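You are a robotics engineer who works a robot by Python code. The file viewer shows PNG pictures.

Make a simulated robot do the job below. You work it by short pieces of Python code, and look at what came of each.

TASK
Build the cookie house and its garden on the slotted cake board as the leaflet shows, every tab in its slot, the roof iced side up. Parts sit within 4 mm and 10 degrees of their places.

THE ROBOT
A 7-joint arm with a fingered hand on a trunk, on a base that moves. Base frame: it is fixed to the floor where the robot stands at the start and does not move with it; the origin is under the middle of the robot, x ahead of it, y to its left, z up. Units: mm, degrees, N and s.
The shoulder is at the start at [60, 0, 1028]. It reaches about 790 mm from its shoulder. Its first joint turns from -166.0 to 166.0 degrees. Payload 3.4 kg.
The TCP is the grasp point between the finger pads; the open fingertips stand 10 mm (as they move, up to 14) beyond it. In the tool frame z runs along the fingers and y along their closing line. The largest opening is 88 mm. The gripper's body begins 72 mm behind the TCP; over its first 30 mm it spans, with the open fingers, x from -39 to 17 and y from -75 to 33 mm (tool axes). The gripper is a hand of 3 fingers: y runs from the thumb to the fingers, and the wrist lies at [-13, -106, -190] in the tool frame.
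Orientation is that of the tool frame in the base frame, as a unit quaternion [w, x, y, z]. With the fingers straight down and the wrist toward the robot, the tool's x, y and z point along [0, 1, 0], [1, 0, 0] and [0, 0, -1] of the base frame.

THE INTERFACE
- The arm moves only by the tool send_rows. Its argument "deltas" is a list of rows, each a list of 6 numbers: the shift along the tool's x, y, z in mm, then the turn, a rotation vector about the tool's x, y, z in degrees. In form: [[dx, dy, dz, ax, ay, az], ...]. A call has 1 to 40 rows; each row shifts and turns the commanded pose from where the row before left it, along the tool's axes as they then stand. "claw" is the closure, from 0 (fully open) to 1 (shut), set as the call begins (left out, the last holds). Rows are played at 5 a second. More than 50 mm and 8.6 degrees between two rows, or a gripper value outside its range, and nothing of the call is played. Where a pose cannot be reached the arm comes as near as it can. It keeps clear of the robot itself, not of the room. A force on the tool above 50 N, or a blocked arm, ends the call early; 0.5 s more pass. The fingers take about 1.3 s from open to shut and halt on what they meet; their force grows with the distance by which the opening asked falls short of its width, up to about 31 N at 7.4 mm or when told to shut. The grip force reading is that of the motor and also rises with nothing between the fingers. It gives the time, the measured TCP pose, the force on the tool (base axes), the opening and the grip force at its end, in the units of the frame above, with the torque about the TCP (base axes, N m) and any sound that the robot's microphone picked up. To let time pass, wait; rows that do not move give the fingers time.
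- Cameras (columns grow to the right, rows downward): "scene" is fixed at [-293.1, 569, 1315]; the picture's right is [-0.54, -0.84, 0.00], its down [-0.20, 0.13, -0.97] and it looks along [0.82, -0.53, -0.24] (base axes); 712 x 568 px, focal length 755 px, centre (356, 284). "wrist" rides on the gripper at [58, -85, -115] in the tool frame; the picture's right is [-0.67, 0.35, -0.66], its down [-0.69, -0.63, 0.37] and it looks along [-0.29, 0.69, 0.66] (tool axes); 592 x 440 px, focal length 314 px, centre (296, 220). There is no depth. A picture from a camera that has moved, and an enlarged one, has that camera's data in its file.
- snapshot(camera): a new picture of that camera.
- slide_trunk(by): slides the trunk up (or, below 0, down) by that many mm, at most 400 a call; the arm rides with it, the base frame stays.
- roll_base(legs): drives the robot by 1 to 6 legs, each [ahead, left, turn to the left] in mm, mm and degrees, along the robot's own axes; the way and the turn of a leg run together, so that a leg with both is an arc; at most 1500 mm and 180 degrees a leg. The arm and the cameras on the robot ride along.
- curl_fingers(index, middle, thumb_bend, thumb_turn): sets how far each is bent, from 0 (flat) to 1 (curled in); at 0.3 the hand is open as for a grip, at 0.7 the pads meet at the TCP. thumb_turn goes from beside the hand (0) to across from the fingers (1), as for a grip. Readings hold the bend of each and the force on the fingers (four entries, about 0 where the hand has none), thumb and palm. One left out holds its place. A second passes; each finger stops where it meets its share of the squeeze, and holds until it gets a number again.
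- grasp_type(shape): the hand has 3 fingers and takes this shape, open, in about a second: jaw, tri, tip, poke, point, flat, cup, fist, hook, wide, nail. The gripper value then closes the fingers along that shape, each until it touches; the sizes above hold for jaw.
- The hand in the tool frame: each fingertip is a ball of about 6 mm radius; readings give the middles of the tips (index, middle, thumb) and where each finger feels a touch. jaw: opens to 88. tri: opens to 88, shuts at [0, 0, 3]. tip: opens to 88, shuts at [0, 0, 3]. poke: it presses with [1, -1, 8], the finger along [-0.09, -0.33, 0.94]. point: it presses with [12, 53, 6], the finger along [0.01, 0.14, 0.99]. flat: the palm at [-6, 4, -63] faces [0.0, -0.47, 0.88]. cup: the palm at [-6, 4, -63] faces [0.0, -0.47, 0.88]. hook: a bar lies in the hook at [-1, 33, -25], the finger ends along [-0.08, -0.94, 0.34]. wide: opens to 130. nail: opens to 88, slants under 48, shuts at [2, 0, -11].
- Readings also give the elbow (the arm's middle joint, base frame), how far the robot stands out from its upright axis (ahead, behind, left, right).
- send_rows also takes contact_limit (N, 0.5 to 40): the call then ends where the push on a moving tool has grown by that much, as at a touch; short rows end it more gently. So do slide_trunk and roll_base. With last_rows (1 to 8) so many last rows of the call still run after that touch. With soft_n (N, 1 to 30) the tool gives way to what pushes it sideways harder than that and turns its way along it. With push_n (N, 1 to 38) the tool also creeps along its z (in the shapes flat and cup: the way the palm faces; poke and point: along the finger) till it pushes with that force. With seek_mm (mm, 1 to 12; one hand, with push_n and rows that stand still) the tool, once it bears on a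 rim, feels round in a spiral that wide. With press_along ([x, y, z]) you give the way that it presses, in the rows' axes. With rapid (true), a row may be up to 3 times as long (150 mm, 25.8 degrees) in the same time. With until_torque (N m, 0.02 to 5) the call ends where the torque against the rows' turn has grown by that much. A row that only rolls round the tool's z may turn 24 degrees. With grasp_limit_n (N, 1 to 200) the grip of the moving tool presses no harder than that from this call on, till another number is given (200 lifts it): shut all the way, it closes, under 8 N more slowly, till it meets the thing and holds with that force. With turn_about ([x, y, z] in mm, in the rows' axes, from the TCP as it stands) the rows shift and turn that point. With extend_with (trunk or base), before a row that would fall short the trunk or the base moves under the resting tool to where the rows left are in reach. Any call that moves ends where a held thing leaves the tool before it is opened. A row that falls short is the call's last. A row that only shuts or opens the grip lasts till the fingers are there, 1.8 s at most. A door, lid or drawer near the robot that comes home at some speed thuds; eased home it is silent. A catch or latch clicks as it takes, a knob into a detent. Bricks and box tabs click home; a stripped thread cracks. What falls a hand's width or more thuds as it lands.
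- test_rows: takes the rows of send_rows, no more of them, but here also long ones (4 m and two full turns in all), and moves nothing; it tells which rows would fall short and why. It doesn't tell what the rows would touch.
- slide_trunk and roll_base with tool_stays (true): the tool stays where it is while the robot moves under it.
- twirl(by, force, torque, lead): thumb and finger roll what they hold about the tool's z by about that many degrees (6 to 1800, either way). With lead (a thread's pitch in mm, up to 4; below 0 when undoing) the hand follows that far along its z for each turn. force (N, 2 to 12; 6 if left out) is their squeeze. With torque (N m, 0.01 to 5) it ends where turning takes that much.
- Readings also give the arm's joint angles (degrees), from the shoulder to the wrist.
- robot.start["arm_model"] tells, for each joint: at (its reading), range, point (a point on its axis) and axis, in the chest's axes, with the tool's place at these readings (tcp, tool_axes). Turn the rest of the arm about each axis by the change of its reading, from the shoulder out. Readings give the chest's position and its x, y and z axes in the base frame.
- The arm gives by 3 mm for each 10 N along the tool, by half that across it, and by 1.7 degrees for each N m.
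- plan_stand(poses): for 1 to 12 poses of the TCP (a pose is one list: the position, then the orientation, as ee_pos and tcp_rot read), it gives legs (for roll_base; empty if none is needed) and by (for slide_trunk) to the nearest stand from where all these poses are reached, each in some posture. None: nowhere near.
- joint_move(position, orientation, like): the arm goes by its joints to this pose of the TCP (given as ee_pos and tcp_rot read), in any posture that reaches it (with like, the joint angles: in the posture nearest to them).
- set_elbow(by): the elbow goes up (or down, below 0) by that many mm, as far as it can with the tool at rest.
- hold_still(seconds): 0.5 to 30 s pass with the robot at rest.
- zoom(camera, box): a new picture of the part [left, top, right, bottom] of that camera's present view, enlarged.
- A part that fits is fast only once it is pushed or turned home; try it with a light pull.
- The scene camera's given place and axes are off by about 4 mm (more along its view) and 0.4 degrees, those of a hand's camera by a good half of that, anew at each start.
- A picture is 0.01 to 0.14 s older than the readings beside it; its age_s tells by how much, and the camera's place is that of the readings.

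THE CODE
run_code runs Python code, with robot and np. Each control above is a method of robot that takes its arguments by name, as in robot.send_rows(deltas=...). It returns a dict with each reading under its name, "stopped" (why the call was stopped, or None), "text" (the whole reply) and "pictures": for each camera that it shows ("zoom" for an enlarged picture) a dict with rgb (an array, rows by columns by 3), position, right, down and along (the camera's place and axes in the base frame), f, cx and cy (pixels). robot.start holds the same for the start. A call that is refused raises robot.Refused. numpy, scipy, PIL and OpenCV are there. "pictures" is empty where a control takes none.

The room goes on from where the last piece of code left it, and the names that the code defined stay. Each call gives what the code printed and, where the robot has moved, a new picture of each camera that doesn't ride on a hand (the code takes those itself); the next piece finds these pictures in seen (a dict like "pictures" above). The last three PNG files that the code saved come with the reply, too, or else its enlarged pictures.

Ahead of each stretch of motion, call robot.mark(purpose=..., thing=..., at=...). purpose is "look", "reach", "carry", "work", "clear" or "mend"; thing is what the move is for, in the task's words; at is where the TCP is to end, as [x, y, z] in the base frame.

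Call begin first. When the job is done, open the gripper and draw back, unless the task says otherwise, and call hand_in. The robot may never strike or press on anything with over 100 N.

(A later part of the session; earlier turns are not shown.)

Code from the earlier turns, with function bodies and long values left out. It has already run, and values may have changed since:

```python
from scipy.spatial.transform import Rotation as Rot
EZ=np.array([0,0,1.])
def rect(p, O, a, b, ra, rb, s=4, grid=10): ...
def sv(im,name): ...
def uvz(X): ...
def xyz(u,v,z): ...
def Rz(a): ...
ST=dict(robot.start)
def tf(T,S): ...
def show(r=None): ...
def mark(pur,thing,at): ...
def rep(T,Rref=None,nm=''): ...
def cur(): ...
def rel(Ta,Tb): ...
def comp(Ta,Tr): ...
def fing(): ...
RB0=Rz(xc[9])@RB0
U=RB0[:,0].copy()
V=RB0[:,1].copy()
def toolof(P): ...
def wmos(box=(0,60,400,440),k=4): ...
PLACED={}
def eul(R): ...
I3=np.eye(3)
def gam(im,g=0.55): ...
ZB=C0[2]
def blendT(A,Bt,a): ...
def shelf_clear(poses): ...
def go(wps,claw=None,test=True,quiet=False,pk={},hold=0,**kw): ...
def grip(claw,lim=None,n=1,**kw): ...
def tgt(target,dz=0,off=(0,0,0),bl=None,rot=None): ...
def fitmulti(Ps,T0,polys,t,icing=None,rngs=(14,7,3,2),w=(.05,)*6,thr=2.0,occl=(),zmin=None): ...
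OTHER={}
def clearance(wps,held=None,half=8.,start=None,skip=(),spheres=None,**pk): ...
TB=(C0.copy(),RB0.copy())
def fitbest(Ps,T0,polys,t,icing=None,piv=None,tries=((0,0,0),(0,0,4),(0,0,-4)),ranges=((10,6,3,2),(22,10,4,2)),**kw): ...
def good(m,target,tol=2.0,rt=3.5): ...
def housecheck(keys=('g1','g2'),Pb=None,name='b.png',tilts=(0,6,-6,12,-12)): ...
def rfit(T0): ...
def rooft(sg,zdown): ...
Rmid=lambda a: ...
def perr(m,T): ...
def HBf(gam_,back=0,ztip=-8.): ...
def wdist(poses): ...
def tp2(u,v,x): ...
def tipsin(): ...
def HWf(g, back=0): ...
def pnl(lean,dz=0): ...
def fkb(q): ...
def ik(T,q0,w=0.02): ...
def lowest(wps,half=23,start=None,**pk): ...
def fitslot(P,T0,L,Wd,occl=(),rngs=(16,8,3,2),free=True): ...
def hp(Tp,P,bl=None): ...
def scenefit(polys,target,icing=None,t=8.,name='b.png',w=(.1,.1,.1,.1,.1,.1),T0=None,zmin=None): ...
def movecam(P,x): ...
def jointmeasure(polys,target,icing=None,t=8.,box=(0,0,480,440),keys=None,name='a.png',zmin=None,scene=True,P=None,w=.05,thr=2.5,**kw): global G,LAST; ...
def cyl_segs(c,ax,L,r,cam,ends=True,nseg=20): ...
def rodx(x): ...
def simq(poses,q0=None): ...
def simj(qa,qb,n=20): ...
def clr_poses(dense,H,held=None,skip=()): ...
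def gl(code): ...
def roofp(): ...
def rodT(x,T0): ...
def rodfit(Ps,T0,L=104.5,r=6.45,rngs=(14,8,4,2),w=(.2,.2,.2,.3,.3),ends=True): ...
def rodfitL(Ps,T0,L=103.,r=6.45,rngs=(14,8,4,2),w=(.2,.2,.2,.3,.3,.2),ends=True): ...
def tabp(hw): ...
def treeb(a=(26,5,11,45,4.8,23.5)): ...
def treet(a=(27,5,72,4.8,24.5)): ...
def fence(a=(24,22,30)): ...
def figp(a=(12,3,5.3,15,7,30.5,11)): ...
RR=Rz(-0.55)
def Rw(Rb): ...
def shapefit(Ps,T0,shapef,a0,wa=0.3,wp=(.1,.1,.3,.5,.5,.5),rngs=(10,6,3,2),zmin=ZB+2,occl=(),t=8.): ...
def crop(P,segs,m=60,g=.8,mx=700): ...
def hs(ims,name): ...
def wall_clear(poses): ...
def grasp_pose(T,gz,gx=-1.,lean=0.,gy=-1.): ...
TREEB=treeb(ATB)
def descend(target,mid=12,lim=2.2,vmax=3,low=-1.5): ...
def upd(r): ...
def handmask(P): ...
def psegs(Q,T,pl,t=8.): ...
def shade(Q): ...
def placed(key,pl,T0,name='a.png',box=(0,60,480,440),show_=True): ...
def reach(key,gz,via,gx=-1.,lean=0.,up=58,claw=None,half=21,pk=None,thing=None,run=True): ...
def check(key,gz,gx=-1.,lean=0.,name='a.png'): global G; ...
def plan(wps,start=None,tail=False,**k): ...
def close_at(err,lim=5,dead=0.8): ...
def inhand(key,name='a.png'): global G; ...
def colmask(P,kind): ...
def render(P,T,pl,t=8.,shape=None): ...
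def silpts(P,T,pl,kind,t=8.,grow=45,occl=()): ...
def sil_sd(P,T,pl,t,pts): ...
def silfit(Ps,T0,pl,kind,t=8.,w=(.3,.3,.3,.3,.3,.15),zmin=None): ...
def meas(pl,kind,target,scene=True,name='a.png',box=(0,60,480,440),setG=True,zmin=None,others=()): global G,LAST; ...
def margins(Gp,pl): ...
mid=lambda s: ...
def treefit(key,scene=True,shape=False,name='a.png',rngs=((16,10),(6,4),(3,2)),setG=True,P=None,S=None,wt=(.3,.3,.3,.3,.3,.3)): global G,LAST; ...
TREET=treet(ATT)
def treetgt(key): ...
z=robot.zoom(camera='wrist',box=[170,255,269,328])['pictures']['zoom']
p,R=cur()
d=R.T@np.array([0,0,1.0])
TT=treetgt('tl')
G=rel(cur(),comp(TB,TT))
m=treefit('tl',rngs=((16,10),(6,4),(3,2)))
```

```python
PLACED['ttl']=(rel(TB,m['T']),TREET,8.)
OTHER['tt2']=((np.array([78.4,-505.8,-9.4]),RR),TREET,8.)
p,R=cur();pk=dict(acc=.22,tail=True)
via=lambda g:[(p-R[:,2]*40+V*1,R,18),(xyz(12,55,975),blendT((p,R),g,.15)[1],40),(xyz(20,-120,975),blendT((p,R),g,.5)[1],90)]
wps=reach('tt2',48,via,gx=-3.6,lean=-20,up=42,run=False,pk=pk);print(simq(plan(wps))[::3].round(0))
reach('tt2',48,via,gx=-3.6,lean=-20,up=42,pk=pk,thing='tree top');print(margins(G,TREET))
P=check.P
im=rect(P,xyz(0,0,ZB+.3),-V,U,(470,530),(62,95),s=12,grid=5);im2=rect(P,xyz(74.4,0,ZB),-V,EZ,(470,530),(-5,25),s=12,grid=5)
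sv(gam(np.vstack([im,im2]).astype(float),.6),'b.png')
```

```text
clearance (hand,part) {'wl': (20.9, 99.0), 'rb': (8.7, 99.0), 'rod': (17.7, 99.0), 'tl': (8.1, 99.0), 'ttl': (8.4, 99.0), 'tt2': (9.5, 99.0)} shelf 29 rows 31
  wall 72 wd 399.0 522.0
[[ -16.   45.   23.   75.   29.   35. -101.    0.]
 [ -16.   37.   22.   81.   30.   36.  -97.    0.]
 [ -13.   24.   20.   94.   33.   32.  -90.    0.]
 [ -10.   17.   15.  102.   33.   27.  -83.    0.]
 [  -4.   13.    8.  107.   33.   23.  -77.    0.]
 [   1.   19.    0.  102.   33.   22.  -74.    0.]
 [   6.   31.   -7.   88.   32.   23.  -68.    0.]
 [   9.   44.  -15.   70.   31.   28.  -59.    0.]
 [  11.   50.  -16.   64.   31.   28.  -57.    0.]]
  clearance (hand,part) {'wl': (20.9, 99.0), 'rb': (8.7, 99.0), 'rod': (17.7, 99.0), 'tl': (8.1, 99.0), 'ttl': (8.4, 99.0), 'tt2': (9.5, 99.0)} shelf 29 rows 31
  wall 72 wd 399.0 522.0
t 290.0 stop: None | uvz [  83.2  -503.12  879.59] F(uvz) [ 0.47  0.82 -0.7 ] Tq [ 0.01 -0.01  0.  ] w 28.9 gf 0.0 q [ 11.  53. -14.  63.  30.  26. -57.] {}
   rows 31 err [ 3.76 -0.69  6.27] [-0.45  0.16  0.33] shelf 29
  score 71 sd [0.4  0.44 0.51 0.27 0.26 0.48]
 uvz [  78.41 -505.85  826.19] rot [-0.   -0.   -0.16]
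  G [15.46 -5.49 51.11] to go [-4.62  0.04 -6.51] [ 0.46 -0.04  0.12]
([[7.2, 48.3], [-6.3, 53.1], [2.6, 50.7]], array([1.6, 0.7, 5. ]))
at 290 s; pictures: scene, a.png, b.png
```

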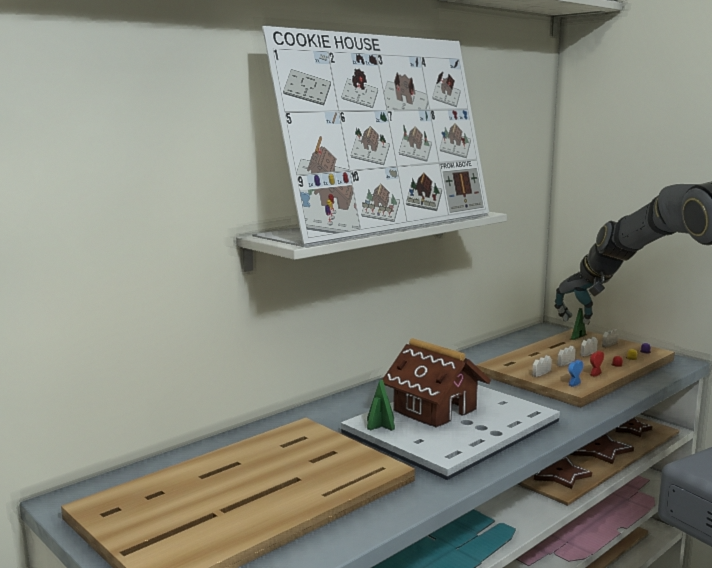

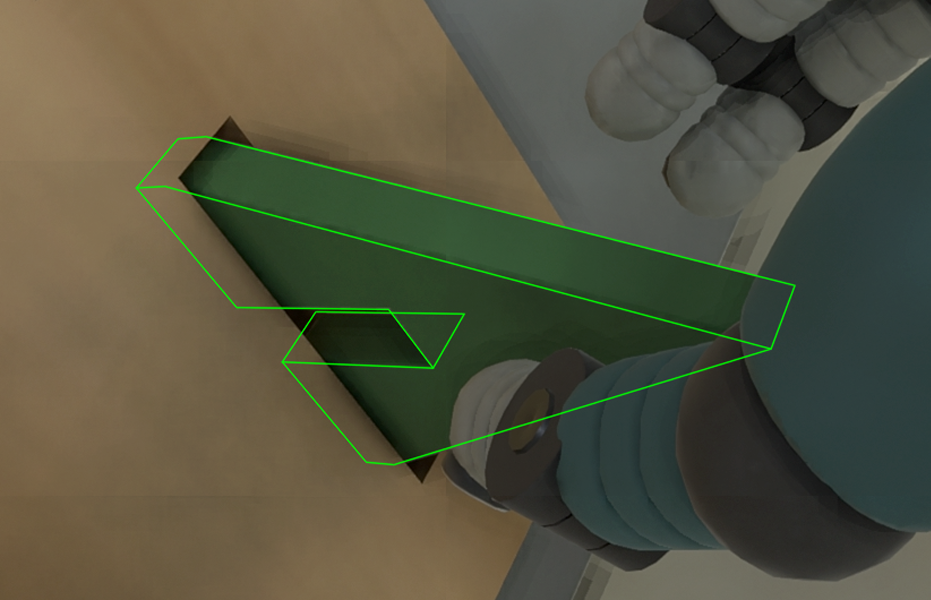

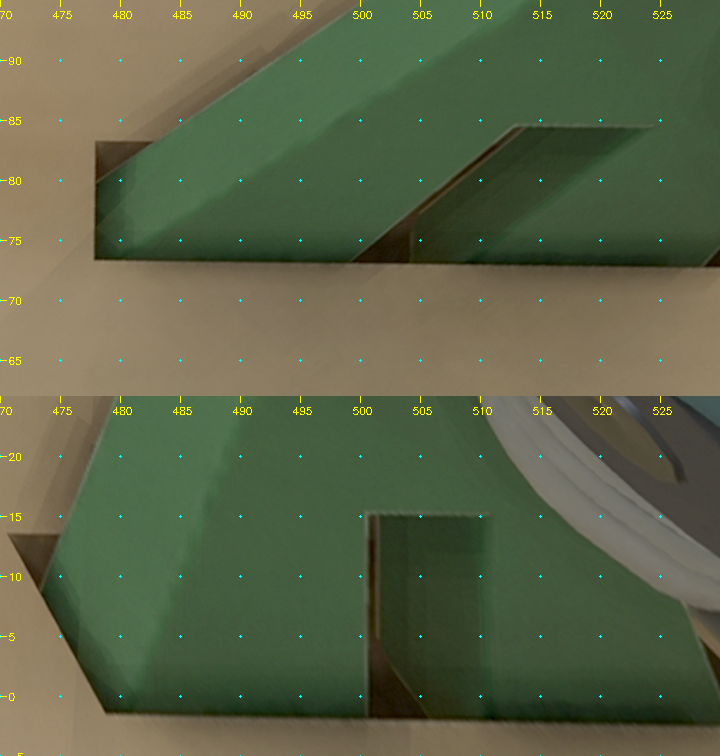

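```python
Tw=(xyz(78.2,-505.6,826.3),RB0@RR);check.T=Tw
g=grasp_pose(Tw,48,-3.6,-20);ST['est']=(toolof(P)[0]*.6+cur()[0]*.4,cur()[1])
go([g],pk=dict(vmax=5))
T=check('tt2',48,-3.6,-20);print(margins(G,TREET))
```

```text
t 290.9 stop: None | uvz [  80.55 -502.68  873.38] F(uvz) [-0.    0.51  0.5 ] Tq [ 0.02 -0.02  0.  ] w 28.9 gf 0.1 q [ 12.  53. -13.  64.  30.  25. -58.] {}
   rows 3 err [ 1.32 -0.45  0.31] [-0.45  0.2   0.36] shelf 172
  score 65 sd [0.43 0.47 0.5  0.27 0.27 0.55]
 uvz [  77.58 -505.43  825.93] rot [ 0.06 -0.07  0.53]
  G [14.15 -3.09 45.36] to go [-2.36  0.76 -0.66] [ 0.56 -0.17  0.76]
([[6.4, 42.5], [-7.1, 47.3], [1.9, 44.8]], array([4.5, 2.1, 7.8]))
at 291 s; pictures: scene, a.png
```

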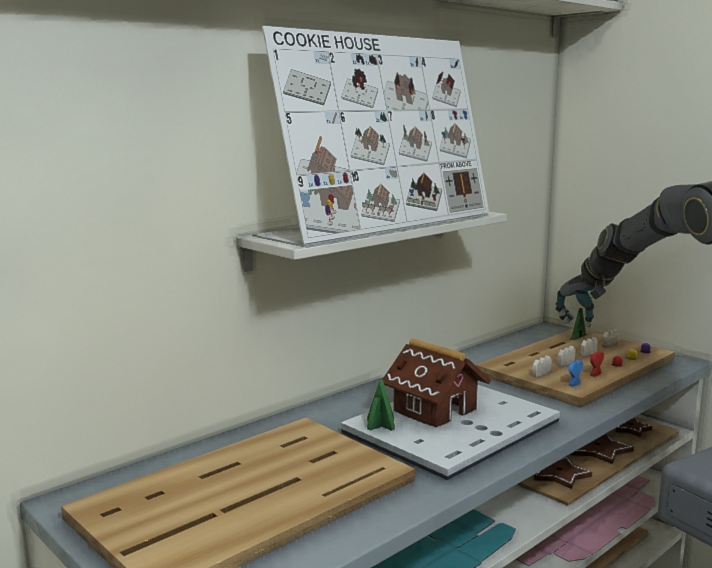

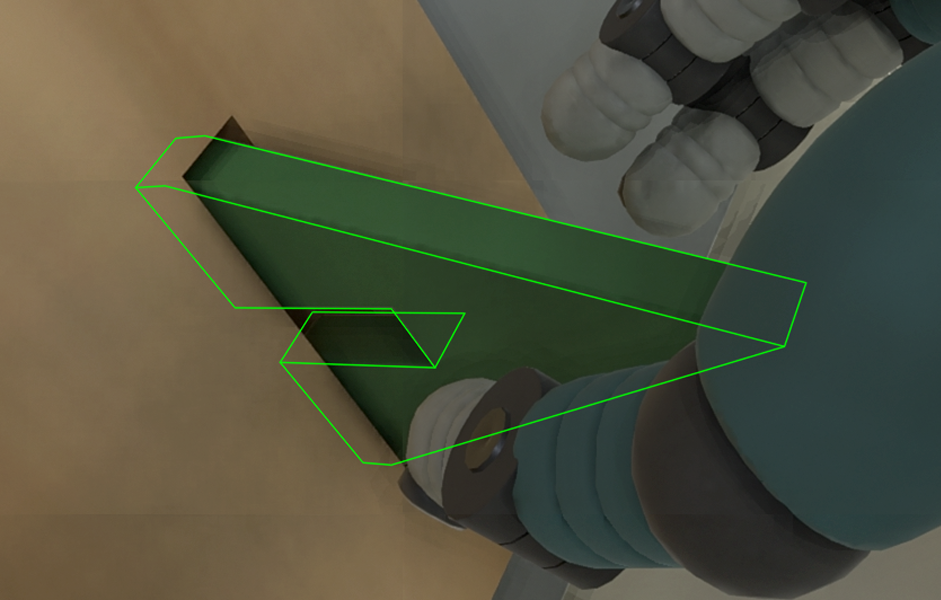

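```python
close_at([-2.0,0.9,-0.6]);OTHER.pop('tt2')
P=wmos((100,150,400,440),4)
T=fitmulti([P],check.T,TREET,8.,rngs=(14,7,3,2),w=(1.5,1.5,3,3,.3,.5),zmin=ZB+2);rep(T);G=rel(toolof(P),T);print(G[0],margins(G,TREET))
sv(crop(P,psegs(P,T,TREET),m=100,mx=500),'a.png')
TT=treetgt('tr');p,R=cur();hv=tgt(TT,53);print(uvz(hv[0]),(RB0.T@hv[1]).round(2),shelf_clear([hv]))
wps=[(p+[0,0,34],R,16),(hv[0]+[0,0,10]-V*70-U*12,blendT((p,R),hv,.85)[1],40),hv];pk=dict(acc=.25,tail=True)
print(simq(plan(wps,**pk))[::3].round(0));clearance(wps,(TREET,8.),half=9,**pk);print(wdist(plan(wps,**pk)).round(0),wall_clear(plan(wps,**pk)))
print([round(shelf_clear([a])) for a in plan(wps,**pk)])
```

```text
t 292.4 stop: None | uvz [  78.56 -501.36  871.79] F(uvz) [-0.04  1.33  0.2 ] Tq [-0.01  0.02  0.05] w 3.4 gf 4.8 q [ 12.  52. -13.  65.  30.  24. -58.] {}
   tips [[5.4, 8.3, 3.6], [-10.0, 7.7, 2.7], [-0.2, -8.7, 2.4]] ff [4.1, 1.7, 0.0, 0.0, 5.8, 0.1] touch [[4.8, 4.1, 4.2], [-10.0, 4.7, 3.1], [0.5, -3.3, 3.3]] bend [0.68, 0.68, 0.68, 1.0] w 3.4 gf 4.8
  fit n,med|r|,inl: [(77, 0.35, 70)]
 uvz [  76.31 -505.82  825.61] rot [0.33 2.63 0.19]
[12.33 -1.85 45.03] ([[8.2, 41.7], [-5.2, 46.6], [3.7, 43.7]], array([3.1, 4.1, 6.5]))
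[  50.33 -101.83  935.95] [[-0.93  0.01  0.36]
 [ 0.02  1.    0.04]
 [-0.35  0.04 -0.93]] 26.087988756250326
[[  12.   52.  -13.   65.   30.   25.  -58.    0.]
 [  10.   48.  -15.   67.   29.   27.  -56.    0.]
 [  14.   42.   -6.   74.   31.   26.  -69.    0.]
 [  21.   33.   10.   87.   36.   28.  -91.    0.]
 [  24.   29.   20.   93.   39.   36. -107.    0.]
 [  22.   29.   25.   92.   37.   44. -115.    0.]
 [  20.   31.   27.   90.   36.   47. -117.    0.]
 [  14.   36.   28.   84.   32.   50. -118.    0.]]
  clearance (hand,part) {'tr': (43.7, 7.8)} shelf 26 rows 24
[520. 521. 519. 516. 514. 508. 499. 487. 474. 464. 456. 450. 447. 445. 445. 447. 451. 454. 454. 458. 466. 471. 473. 474.] 73.84266190245967
[172, 170, 165, 162, 164, 161, 155, 146, 128, 107, 87, 70, 58, 52, 51, 49, 46, 44, 42, 37, 31, 28, 27, 26]
at 292 s; pictures: scene, a.png
```

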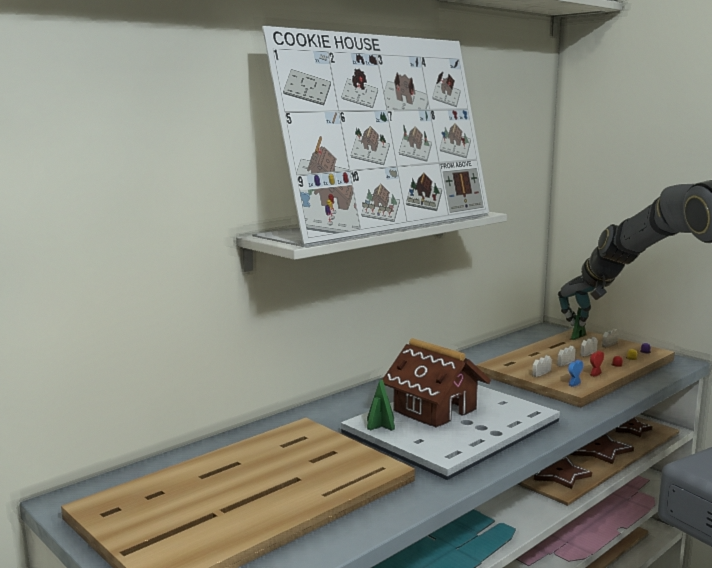

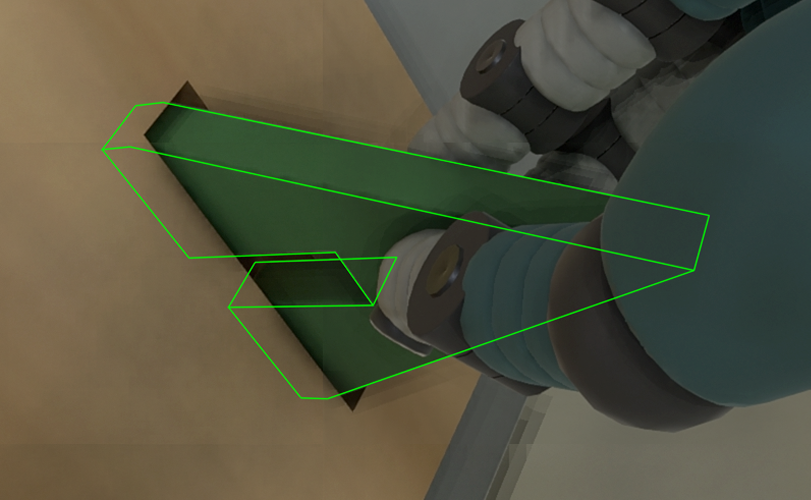

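```python
hv=tgt(TT,55)
wps=[(p+[0,0,34],R,16),(hv[0]+[0,0,10]-V*70-U*12,blendT((p,R),hv,.85)[1],40),hv]
mark('carry','tree top',tgt(TT,10)[0]);go(wps,pk=pk);fing()
e0=cur();m=treefit('tr',scene=False);ST['est']=(ST['est'][0],blendT(e0,ST['est'],.3)[1])
```

```text
t 297.7 stop: None | uvz [  50.22 -101.56  940.73] F(uvz) [-0.27  0.16  0.  ] Tq [0.   0.02 0.  ] w 1.2 gf 4.8 q [  14.   37.   29.   84.   32.   50. -118.] {}
   rows 24 err [-0.11  0.27  2.78] [ 0.47 -0.4  -0.05] shelf 25
   tips [[5.7, 6.7, 3.1], [-10.0, 8.3, 4.0], [-0.2, -8.7, 2.4]] ff [3.9, 2.3, 0.0, 0.0, 6.2, 0.1] touch [[5.2, 3.8, 4.2], [-10.1, 4.3, 3.4], [-0.2, -3.7, 2.8]] bend [0.68, 0.68, 0.69, 1.0] w 1.2 gf 4.8
  fit n,med|r|,inl: [(180, 0.12, 169)]
  fit n,med|r|,inl: [(350, 0.08, 340), (213, 0.14, 189), (156, 0.36, 145)]
  bottom [  55.36 -102.45    0.18] [-0.46  0.52  0.26]  G [12.41 -1.71 45.4 ] dG [0.08 0.13 0.37] [ 0.12 -0.43 -1.2 ]
  top base in bottom [-0.24  0.21 57.87] slit roof [-0.54 -0.35 83.56] rot [ 1.27 -0.65 -1.61] sd [0.11 0.12 0.13 0.11 0.11 0.08]
  true-cmd [ 0.57 -0.51  2.89]
at 298 s; pictures: scene, a.png
```

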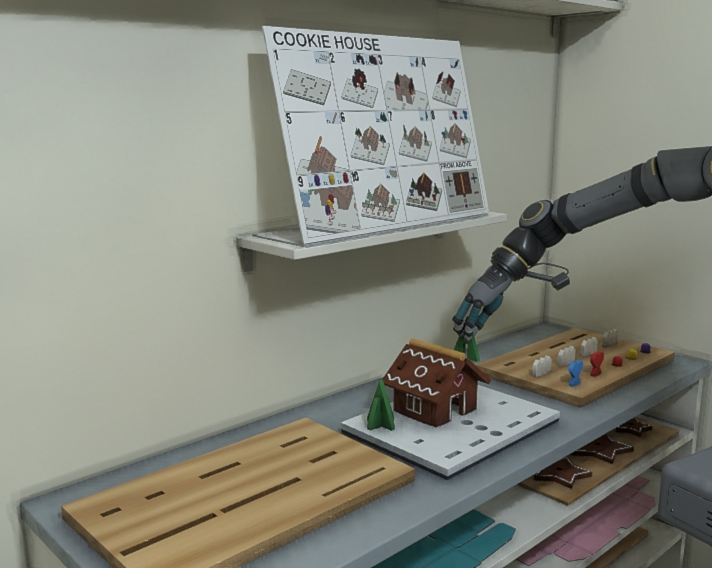

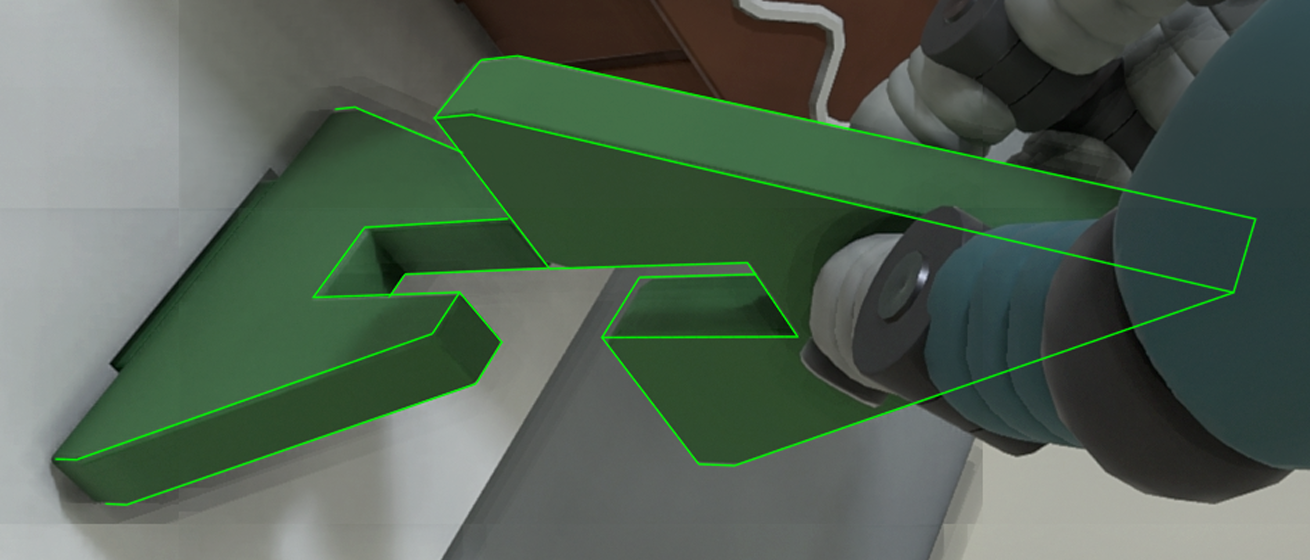

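```python
def treetgt(key):
    Tb=PLACED[key][0];c=tf(Tb,np.array([[0,0,35.]]))[0];return (np.array([c[0],c[1],Tb[0][2]]),Rz(eul(Tb[1])[2]*.7)@Rz(90))
def tfit(key,**k):
    e0=cur();m=treefit(key,**k);ST['est']=(ST['est'][0],blendT(e0,ST['est'],.5)[1]);return m
m=tfit('tr',scene=True,P=m['P'],rngs=((6,4),(3,2)),name='b.png')
TT=treetgt('tr')
r=go([tgt(TT,49,bl=2),tgt(TT,25)],pk=dict(vmax=3.5,wmax=1.5),contact_limit=2.2,quiet=True);show();fing()
m=tfit('tr',scene=True,rngs=((10,6),(4,3),(2,2)))
```

```text
fit n,med|r|,inl: [(190, 0.1, 184)]
  fit n,med|r|,inl: [(352, 0.1, 336), (206, 0.17, 182), (158, 0.32, 150), (177, 0.11, 166), (0, 0, 0)]
  bottom [  55.43 -102.35   -0.07] [-0.54  0.6   0.32]  G [12.57 -1.89 45.07] dG [ 0.16 -0.18 -0.32] [ 0.06 -0.05  0.11]
  top base in bottom [-0.73 -0.17 58.32] slit roof [-1.06 -0.8  84.01] rot [ 1.42 -0.72 -1.57] sd [0.03 0.02 0.03 0.06 0.06 0.04]
  true-cmd [ 0.47 -0.53  2.86]
t 300.7 stop: None | uvz [  50.11 -101.41  907.51] F(uvz) [ 0.02  0.1  -0.3 ] Tq [0. 0. 0.] w 1.2 gf 5.3 q [  13.   40.   29.   84.   30.   48. -121.] {}
   tips [[5.7, 6.7, 3.1], [-10.0, 8.3, 4.0], [-0.2, -8.7, 2.4]] ff [4.0, 2.3, 0.0, 0.1, 6.2, 0.0] touch [[4.9, 4.3, 4.3], [-10.0, 4.0, 3.9], [-0.5, -4.7, 2.8]] bend [0.68, 0.68, 0.69, 1.0] w 1.2 gf 5.3
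  fit n,med|r|,inl: [(200, 0.12, 193)]
  fit n,med|r|,inl: [(316, 0.09, 309), (180, 0.25, 164), (82, 0.14, 71), (28, 0.05, 28), (0, 0, 0)]
  bottom [  55.11 -101.83   -0.06] [-0.43  1.69  2.8 ]  G [12.6  -1.93 45.01] dG [ 0.03 -0.04 -0.06] [0.04 0.02 0.04]
  top base in bottom [-1.47 -0.26 25.63] slit roof [-2.1  -0.26 51.32] rot [ 0.04 -1.41 -2.36] sd [0.04 0.05 0.05 0.1  0.09 0.06]
  true-cmd [-1.15  0.4   0.64]
at 301 s; pictures: scene, b.png, a.png
```

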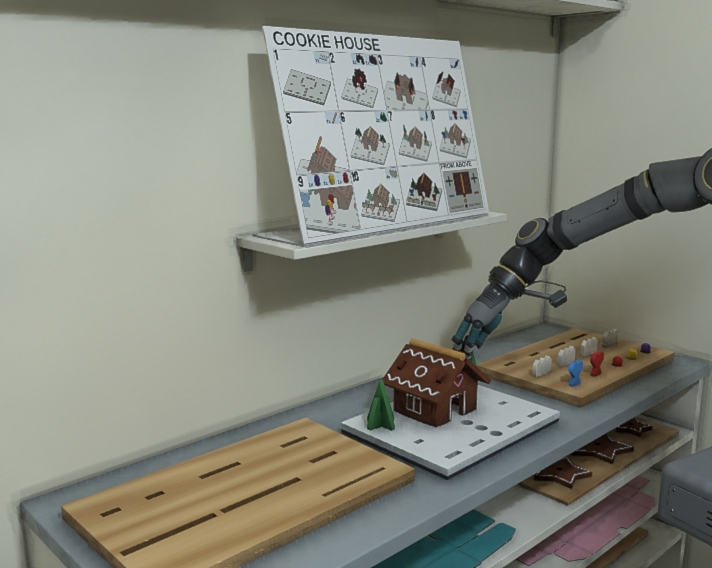

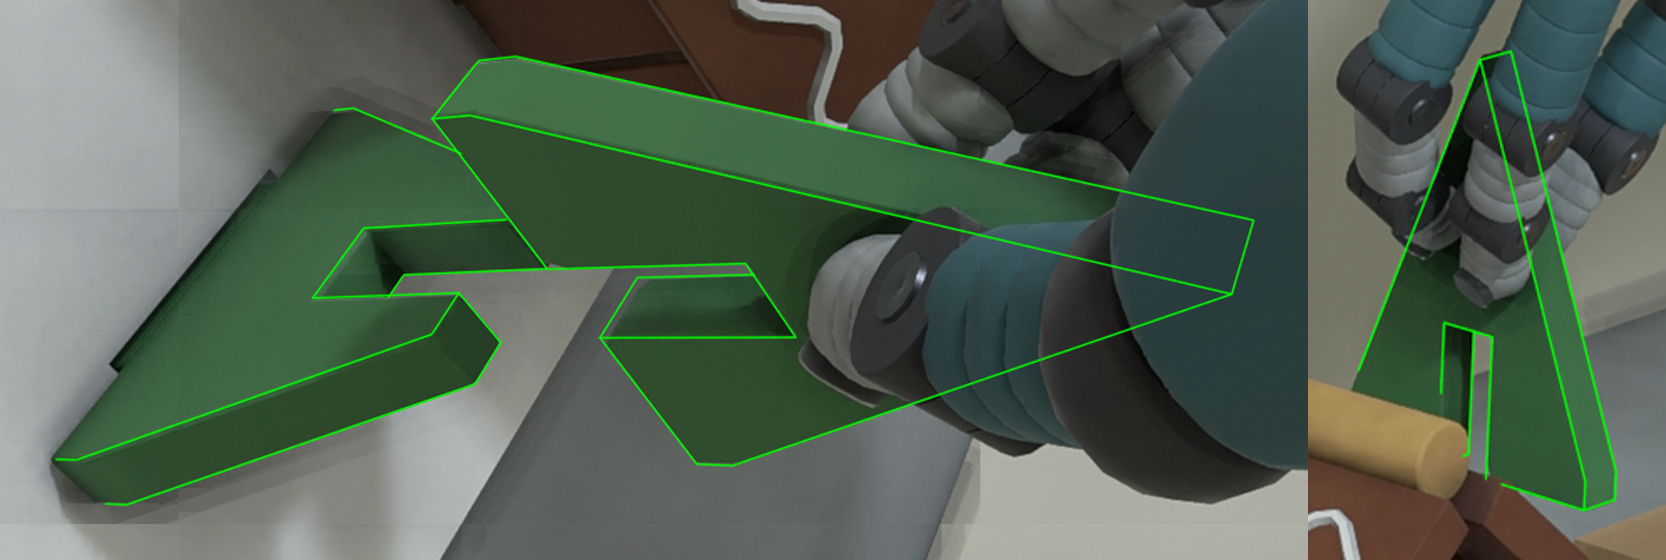

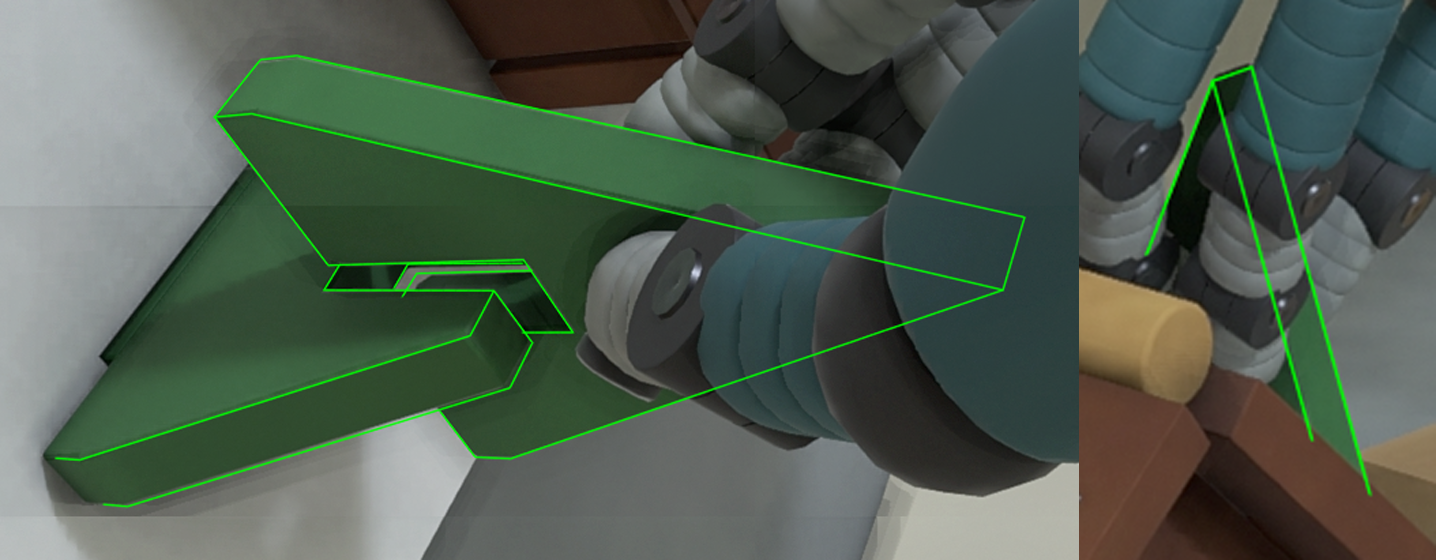

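```python
Pm,Sm=m['P'],m['S']
PLACED['tr']=((np.array([55.4,-102.4,0.1]),Rot.from_rotvec(np.radians([-.4,.5,.3])).as_matrix()),TREEB,8.)
m=treefit('tr',scene=False,P=Pm,rngs=((6,4),(3,3),(2,2)),setG=False)
```

```text
fit n,med|r|,inl: [(200, 0.12, 193)]
  fit n,med|r|,inl: [(320, 0.09, 315), (181, 0.14, 170), (115, 0.24, 99)]
  bottom [  55.43 -101.98   -0.01] [-0.06  0.58  0.73]  G [12.45 -1.75 45.36] dG [-0.15  0.18  0.34] [-0.03  0.08 -0.11]
  top base in bottom [-1.01  0.2  25.34] slit roof [-1.17  0.39 51.04] rot [-0.41 -0.35 -0.41] sd [0.1  0.12 0.13 0.11 0.1  0.08]
  true-cmd [-1.15  0.4   0.64]
at 301 s; pictures: a.png
```

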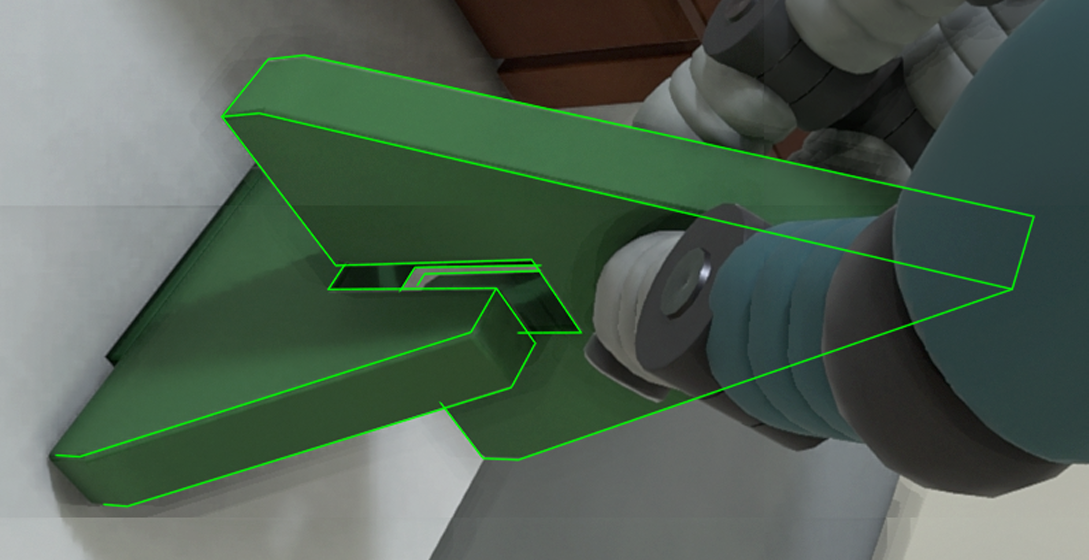

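```python
ST['est']=(m['Tv'][0],blendT(cur(),m['Tv'],.5)[1]);p,R=cur();dd=U*1.0-V*0.1
r=go([(p+dd-[0,0,1],R,.4),(p+dd-[0,0,15],R)],pk=dict(vmax=2,wmax=.8),contact_limit=2.2,quiet=True);show();fing()
m=treefit('tr',scene=False,rngs=((6,4),(3,3),(2,2)),setG=False)
```

```text
t 303.5 stop: stopped in row 10: the force on the tool changed by as much as was asked; the commanded pose now lies on the row's line, as far along as the tool got | uvz [  51.07 -102.81  894.78] F(uvz) [-0.22  0.45  0.2 ] Tq [ 0.   -0.03 -0.02] w 2.9 gf 4.9 q [  13.   42.   29.   84.   30.   47. -122.] {}
   tips [[5.7, 6.7, 3.1], [-9.1, 7.7, 2.7], [-0.2, -8.7, 2.4]] ff [3.9, 2.3, 0.1, 0.0, 5.9, 0.0] touch [[5.8, 2.3, 4.5], [-9.5, 3.3, 3.5], [-0.1, -5.3, 3.2]] bend [0.68, 0.69, 0.68, 1.0] w 2.9 gf 4.9
  fit n,med|r|,inl: [(161, 0.11, 153)]
  fit n,med|r|,inl: [(289, 0.08, 280), (158, 0.26, 134), (106, 0.33, 87)]
  bottom [  55.97 -102.59    0.06] [-0.15  1.36 -0.2 ]  G [12.33 -2.02 45.27] dG [-0.27 -0.09  0.26] [-1.01 -0.39 -0.13]
  top base in bottom [-0.1  -0.9  12.29] slit roof [-1.02 -0.97 37.97] rot [ 0.15 -2.06  0.52] sd [0.13 0.16 0.18 0.21 0.2  0.14]
at 304 s; pictures: scene, a.png
```

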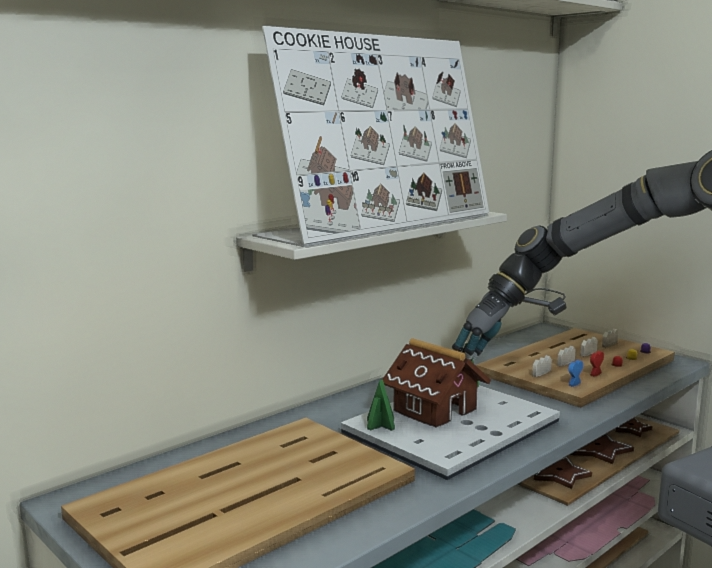

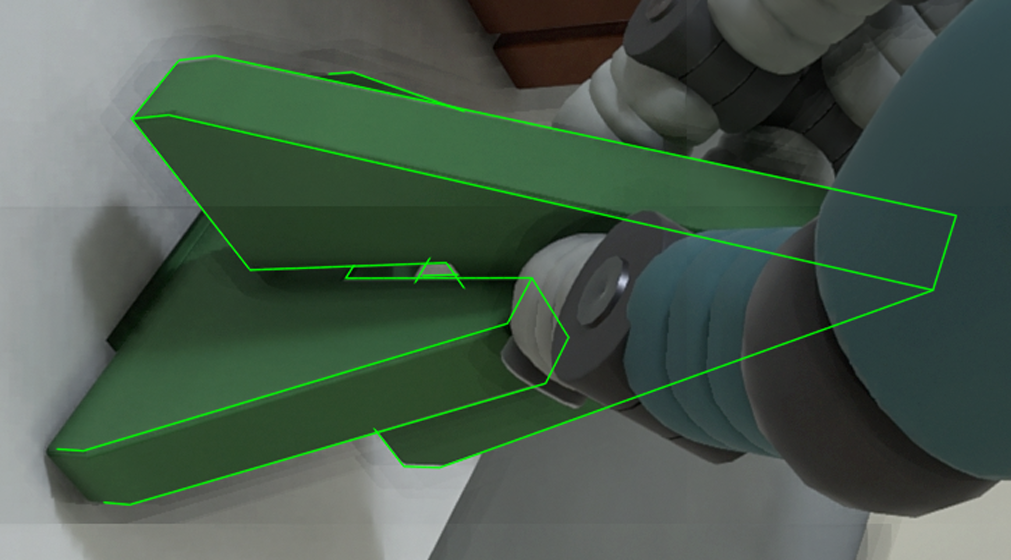

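```python
p,R=cur();mark('clear','tree top',p+[0,0,45])
grip(0.65)
PLACED['tr']=((np.array([55.6,-102.4,0.1]),I3),TREEB,8.)
TT=treetgt('tr');G=rel(cur(),comp(TB,TT))
m=treefit('tr',scene=False,rngs=((10,6),(6,4),(3,2)),setG=False)
```

```text
t 305.1 stop: None | uvz [  51.   -102.84  894.72] F(uvz) [-0.14 -0.18 -0.6 ] Tq [-0.    0.04  0.02] w 27.9 gf 0.1 q [  13.   42.   29.   84.   30.   47. -122.] {}
   tips [[5.1, 22.3, 4.7], [-9.2, 22.0, 2.4], [-0.3, -22.1, 2.1]] ff [0.0, 0.0, 0.0, 0.0, 0.0, 0.1] touch None bend [0.55, 0.56, 0.57, 1.0] w 27.9 gf 0.1
  fit n,med|r|,inl: [(159, 0.11, 152)]
  fit n,med|r|,inl: [(289, 0.1, 283), (160, 0.21, 152), (91, 0.29, 77)]
  bottom [  56.08 -102.55    0.27] [-0.17  0.52  1.07]  G [16.68 -1.03 56.8 ] dG [0.13 0.38 0.33] [0.85 0.8  1.86]
  top base in bottom [-0.38  0.22 -0.63] slit roof [-0.22  0.54 25.07] rot [-0.71  0.37  0.81] sd [0.14 0.21 0.15 0.2  0.13 0.11]
at 305 s; pictures: scene, a.png
```

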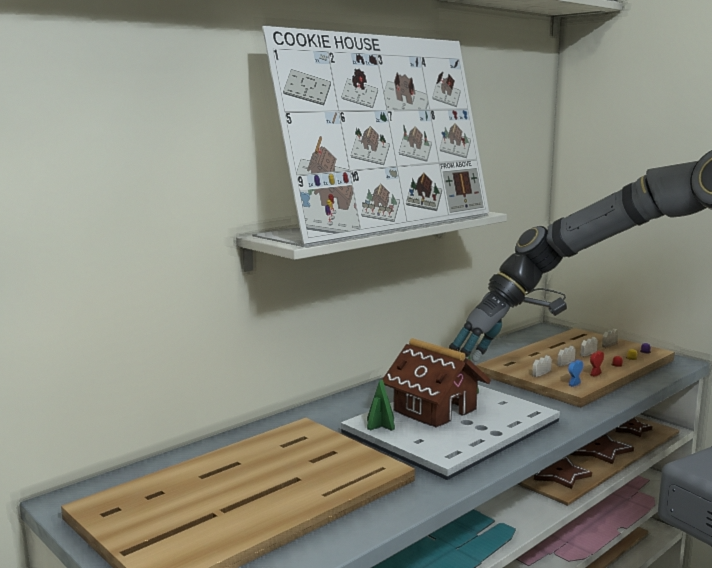

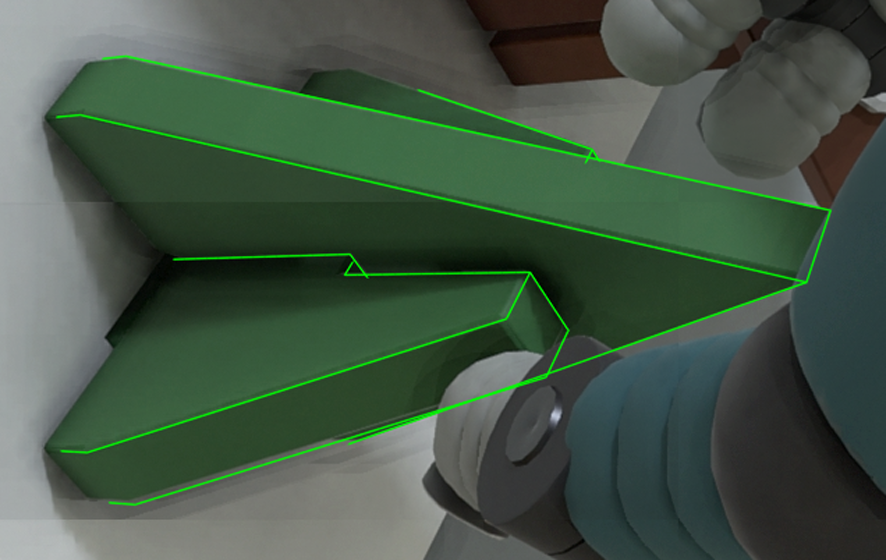

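```python
PLACED['ttr']=(rel(TB,m['T']),TREET,8.)
AFG=np.array([12.2,4.2,5.1,15.1,7.5,31.5,10.3]);FIG=figp(AFG)
OTHER['blue']=((np.array([-60.5,-258.4,.5]),RR),FIG,8.);OTHER['red']=((np.array([-61.2,-328.5,.5]),RR),FIG,8.)
AFE=np.array([23.8,22.2,30.4]);FEN=fence(AFE)
for k,(a,b) in dict(f1=(9.6,-264.5),f2=(8.6,-344.5),f3=(7.6,-424.5),f4=(6.7,-504.3)).items(): OTHER[k]=((np.array([a,b,.2]),RR),FEN,8.)
p,R=cur();pk=dict(acc=.22,tail=True)
via=lambda g:[(p-R[:,2]*42,R,20)]
wps=reach('blue',32,via,gx=-2,up=42,run=False,pk=pk);print(simq(plan(wps))[::3].round(0))
reach('blue',32,via,gx=-2,up=42,pk=pk,thing='blue figure');print(margins(G,FIG))
```

```text
clearance (hand,part) {'ra': (12.0, 99.0), 'tr': (9.1, 99.0), 'ttr': (8.7, 99.0), 'blue': (9.5, 99.0)} shelf 29 rows 25
  wall 143 wd 319.0 471.0
[[  14.   41.   29.   85.   31.   47. -122.    0.]
 [  17.   34.   30.   89.   32.   50. -121.    0.]
 [  20.   28.   30.   99.   40.   41. -114.    0.]
 [  24.   20.   28.  110.   49.   31. -106.    0.]
 [  24.   13.   25.  119.   54.   23.  -92.    0.]
 [  20.    8.   17.  124.   46.   16.  -67.    0.]
 [  13.    8.   10.  125.   34.   13.  -45.    0.]
 [  27.   14.   23.  127.   47.    6.  -63.    0.]]
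  clearance (hand,part) {'ra': (12.0, 99.0), 'tr': (9.1, 99.0), 'ttr': (8.7, 99.0), 'blue': (9.5, 99.0)} shelf 29 rows 25
  wall 143 wd 319.0 471.0
t 310.3 stop: None | uvz [ -60.31 -254.57  868.63] F(uvz) [ 0.06 -0.22  0.3 ] Tq [0. 0. 0.] w 27.9 gf 0.1 q [ 27.  14.  24. 127.  51.   6. -66.] {}
   rows 25 err [-0.83  1.84  0.19] [ 0.21 -0.17 -0.2 ] shelf 29
  score 52 sd [0.21 0.11 0.3  0.15 0.16 0.23]
 uvz [ -59.49 -258.01  836.47] rot [ 0.3   0.1  -0.13]
  G [-3.06  0.52 32.57] to go [ 1.63 -1.07 -0.58] [-0.03  0.26  0.67]
([[8.3, 29.3], [-6.0, 29.1], [3.3, 29.8]], array([8.1, 9.6, 9.3]))
at 310 s; pictures: scene, a.png
```

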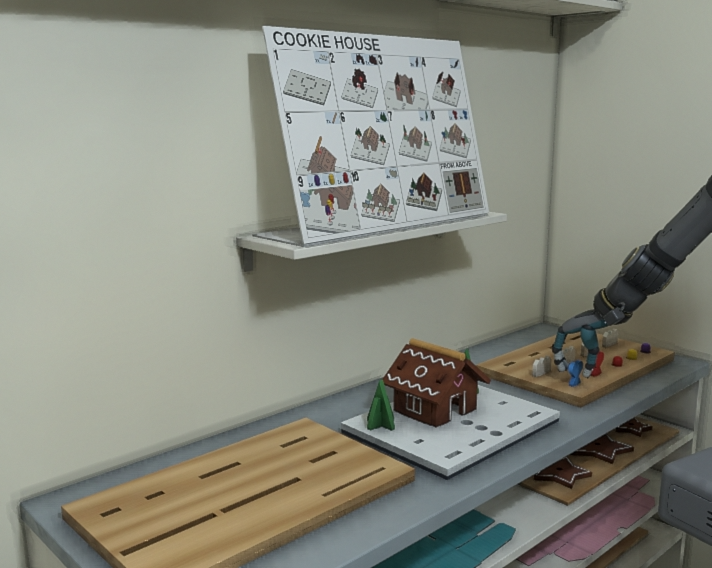

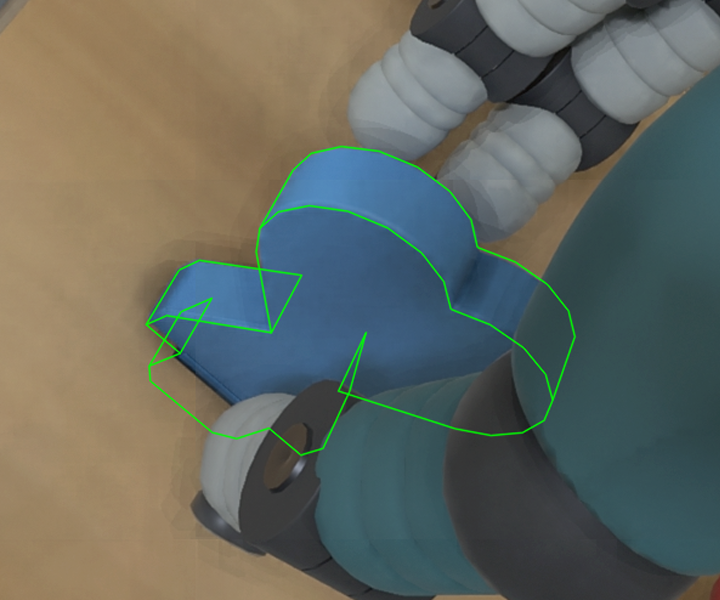

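```python
def inhand(key,name=None):
    global G
    _,pl,t=OTHER.pop(key);P=wmos((100,150,400,440),4)
    T=fitbest([P],check.T,pl,8.,None,piv=check.T[0],tries=((0,0,0),(0,4,0),(0,-4,0)),ranges=((8,5,3,2),(14,7,3,2)),w=(1.2,1.2,2,1.5,.3,.4),zmin=ZB+2);rep(T);G=rel(toolof(P),T);print('  G',G[0])
    if name: sv(crop(P,psegs(P,T,pl),m=100,mx=450),name)
def carry(thing,target,pl,via,hover=19,up=34,pk=dict(acc=.22,tail=True),minc=5,run=True):
    p,R=cur();hv=tgt(target,hover);wps=[(p+[0,0,up],R,up/2)]+via(hv)+[hv]
    c=clearance(wps,(pl,8.),half=9,**pk);poses=plan(wps,**pk);print('  wall %.0f'%wall_clear(poses),'wd',wdist(poses).min().round(),wdist(poses).max().round())
    if not run: return wps
    assert c>minc and wall_clear(poses)>10
    mark('carry',thing,tgt(target)[0]);go(wps,pk=pk);fing()
_meas=meas
def meas(*a,**k):
    e0=cur();m=_meas(*a,**k);ST['est']=(ST['est'][0],blendT(e0,ST['est'],.4)[1]);return m
close_at([0.6,-0.9,-0.3]);inhand('blue','b.png')
TFL=(np.array([-22.,102.,0.5]),I3)
carry('blue figure',TFL,FIG,lambda hv:[(xyz(-76,-70,905),hv[1],50),(xyz(-74,75,905),hv[1],35),(hv[0]+[0,0,10]-U*8,hv[1],8)],minc=8)
meas(FIG,'blue',TFL);
```

```text
t 311.8 stop: None | uvz [ -58.33 -255.84  866.56] F(uvz) [-0.29  0.06 -0.6 ] Tq [-0.   -0.02 -0.03] w 0.0 gf 4.7 q [ 28.  15.  25. 127.  51.   6. -67.] {}
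   tips [[3.8, 6.1, 4.3], [-9.0, 9.2, 4.3], [-0.7, -9.7, 2.5]] ff [5.6, 1.6, 0.0, 0.0, 6.7, 0.1] touch [[5.3, 2.6, 4.1], [-10.0, 4.1, 3.0], [-0.4, -4.1, 2.1]] bend [0.67, 0.67, 0.69, 1.0] w 0.0 gf 4.7
  score 43 sd [0.18 0.11 0.23 0.18 0.22 0.19]
 uvz [ -59.74 -257.61  836.13] rot [-0.22 -0.58  5.52]
  G [-1.76 -1.22 30.  ]
  clearance (hand,part) {'ra': (18.4, 48.9), 'rb': (18.3, 19.7), 'rod': (23.6, 57.6)} shelf 128 rows 19
  wall 175 wd 304.0 445.0
t 316.0 stop: None | uvz [-22.08 101.   884.29] F(uvz) [0.29 0.96 0.3 ] Tq [0.02 0.01 0.  ] w 0.6 gf 4.4 q [-52.  33.  -2.  93. -45.  35.  78.] {}
   rows 19 err [-1.65 -2.35 -1.16] [-0.11  0.06  0.31] shelf 128
   tips [[3.8, 6.1, 4.3], [-9.2, 8.9, 3.3], [-0.7, -9.7, 2.5]] ff [5.4, 1.8, 0.0, 0.0, 7.0, 0.1] touch [[4.9, 2.1, 4.4], [-10.2, 4.3, 3.2], [-0.1, -6.2, 2.7]] bend [0.67, 0.68, 0.69, 1.0] w 0.6 gf 4.4
  fit n,med|r|,inl: [(259, 0.11, 243)]
  sil n 242 med 0.95
  fit n,med|r|,inl: [(68, 0.33, 59), (111, 0.34, 88)]
  cam corr [-0.28 -0.23 -1.12] [-0.02  0.2  -0.02]  G [-2.78 -1.19 30.67] dG [-1.02  0.03  0.67] [-1.71  1.59  1.52]
  part-target [-1.61 -3.85 17.05] rot [-1.85  1.81  1.76] sd [0.06 0.04 0.06 0.07 0.09 0.14]
  true-cmd [-1.41 -2.76 -1.29]
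at 316 s; pictures: scene, b.png, a.png
```

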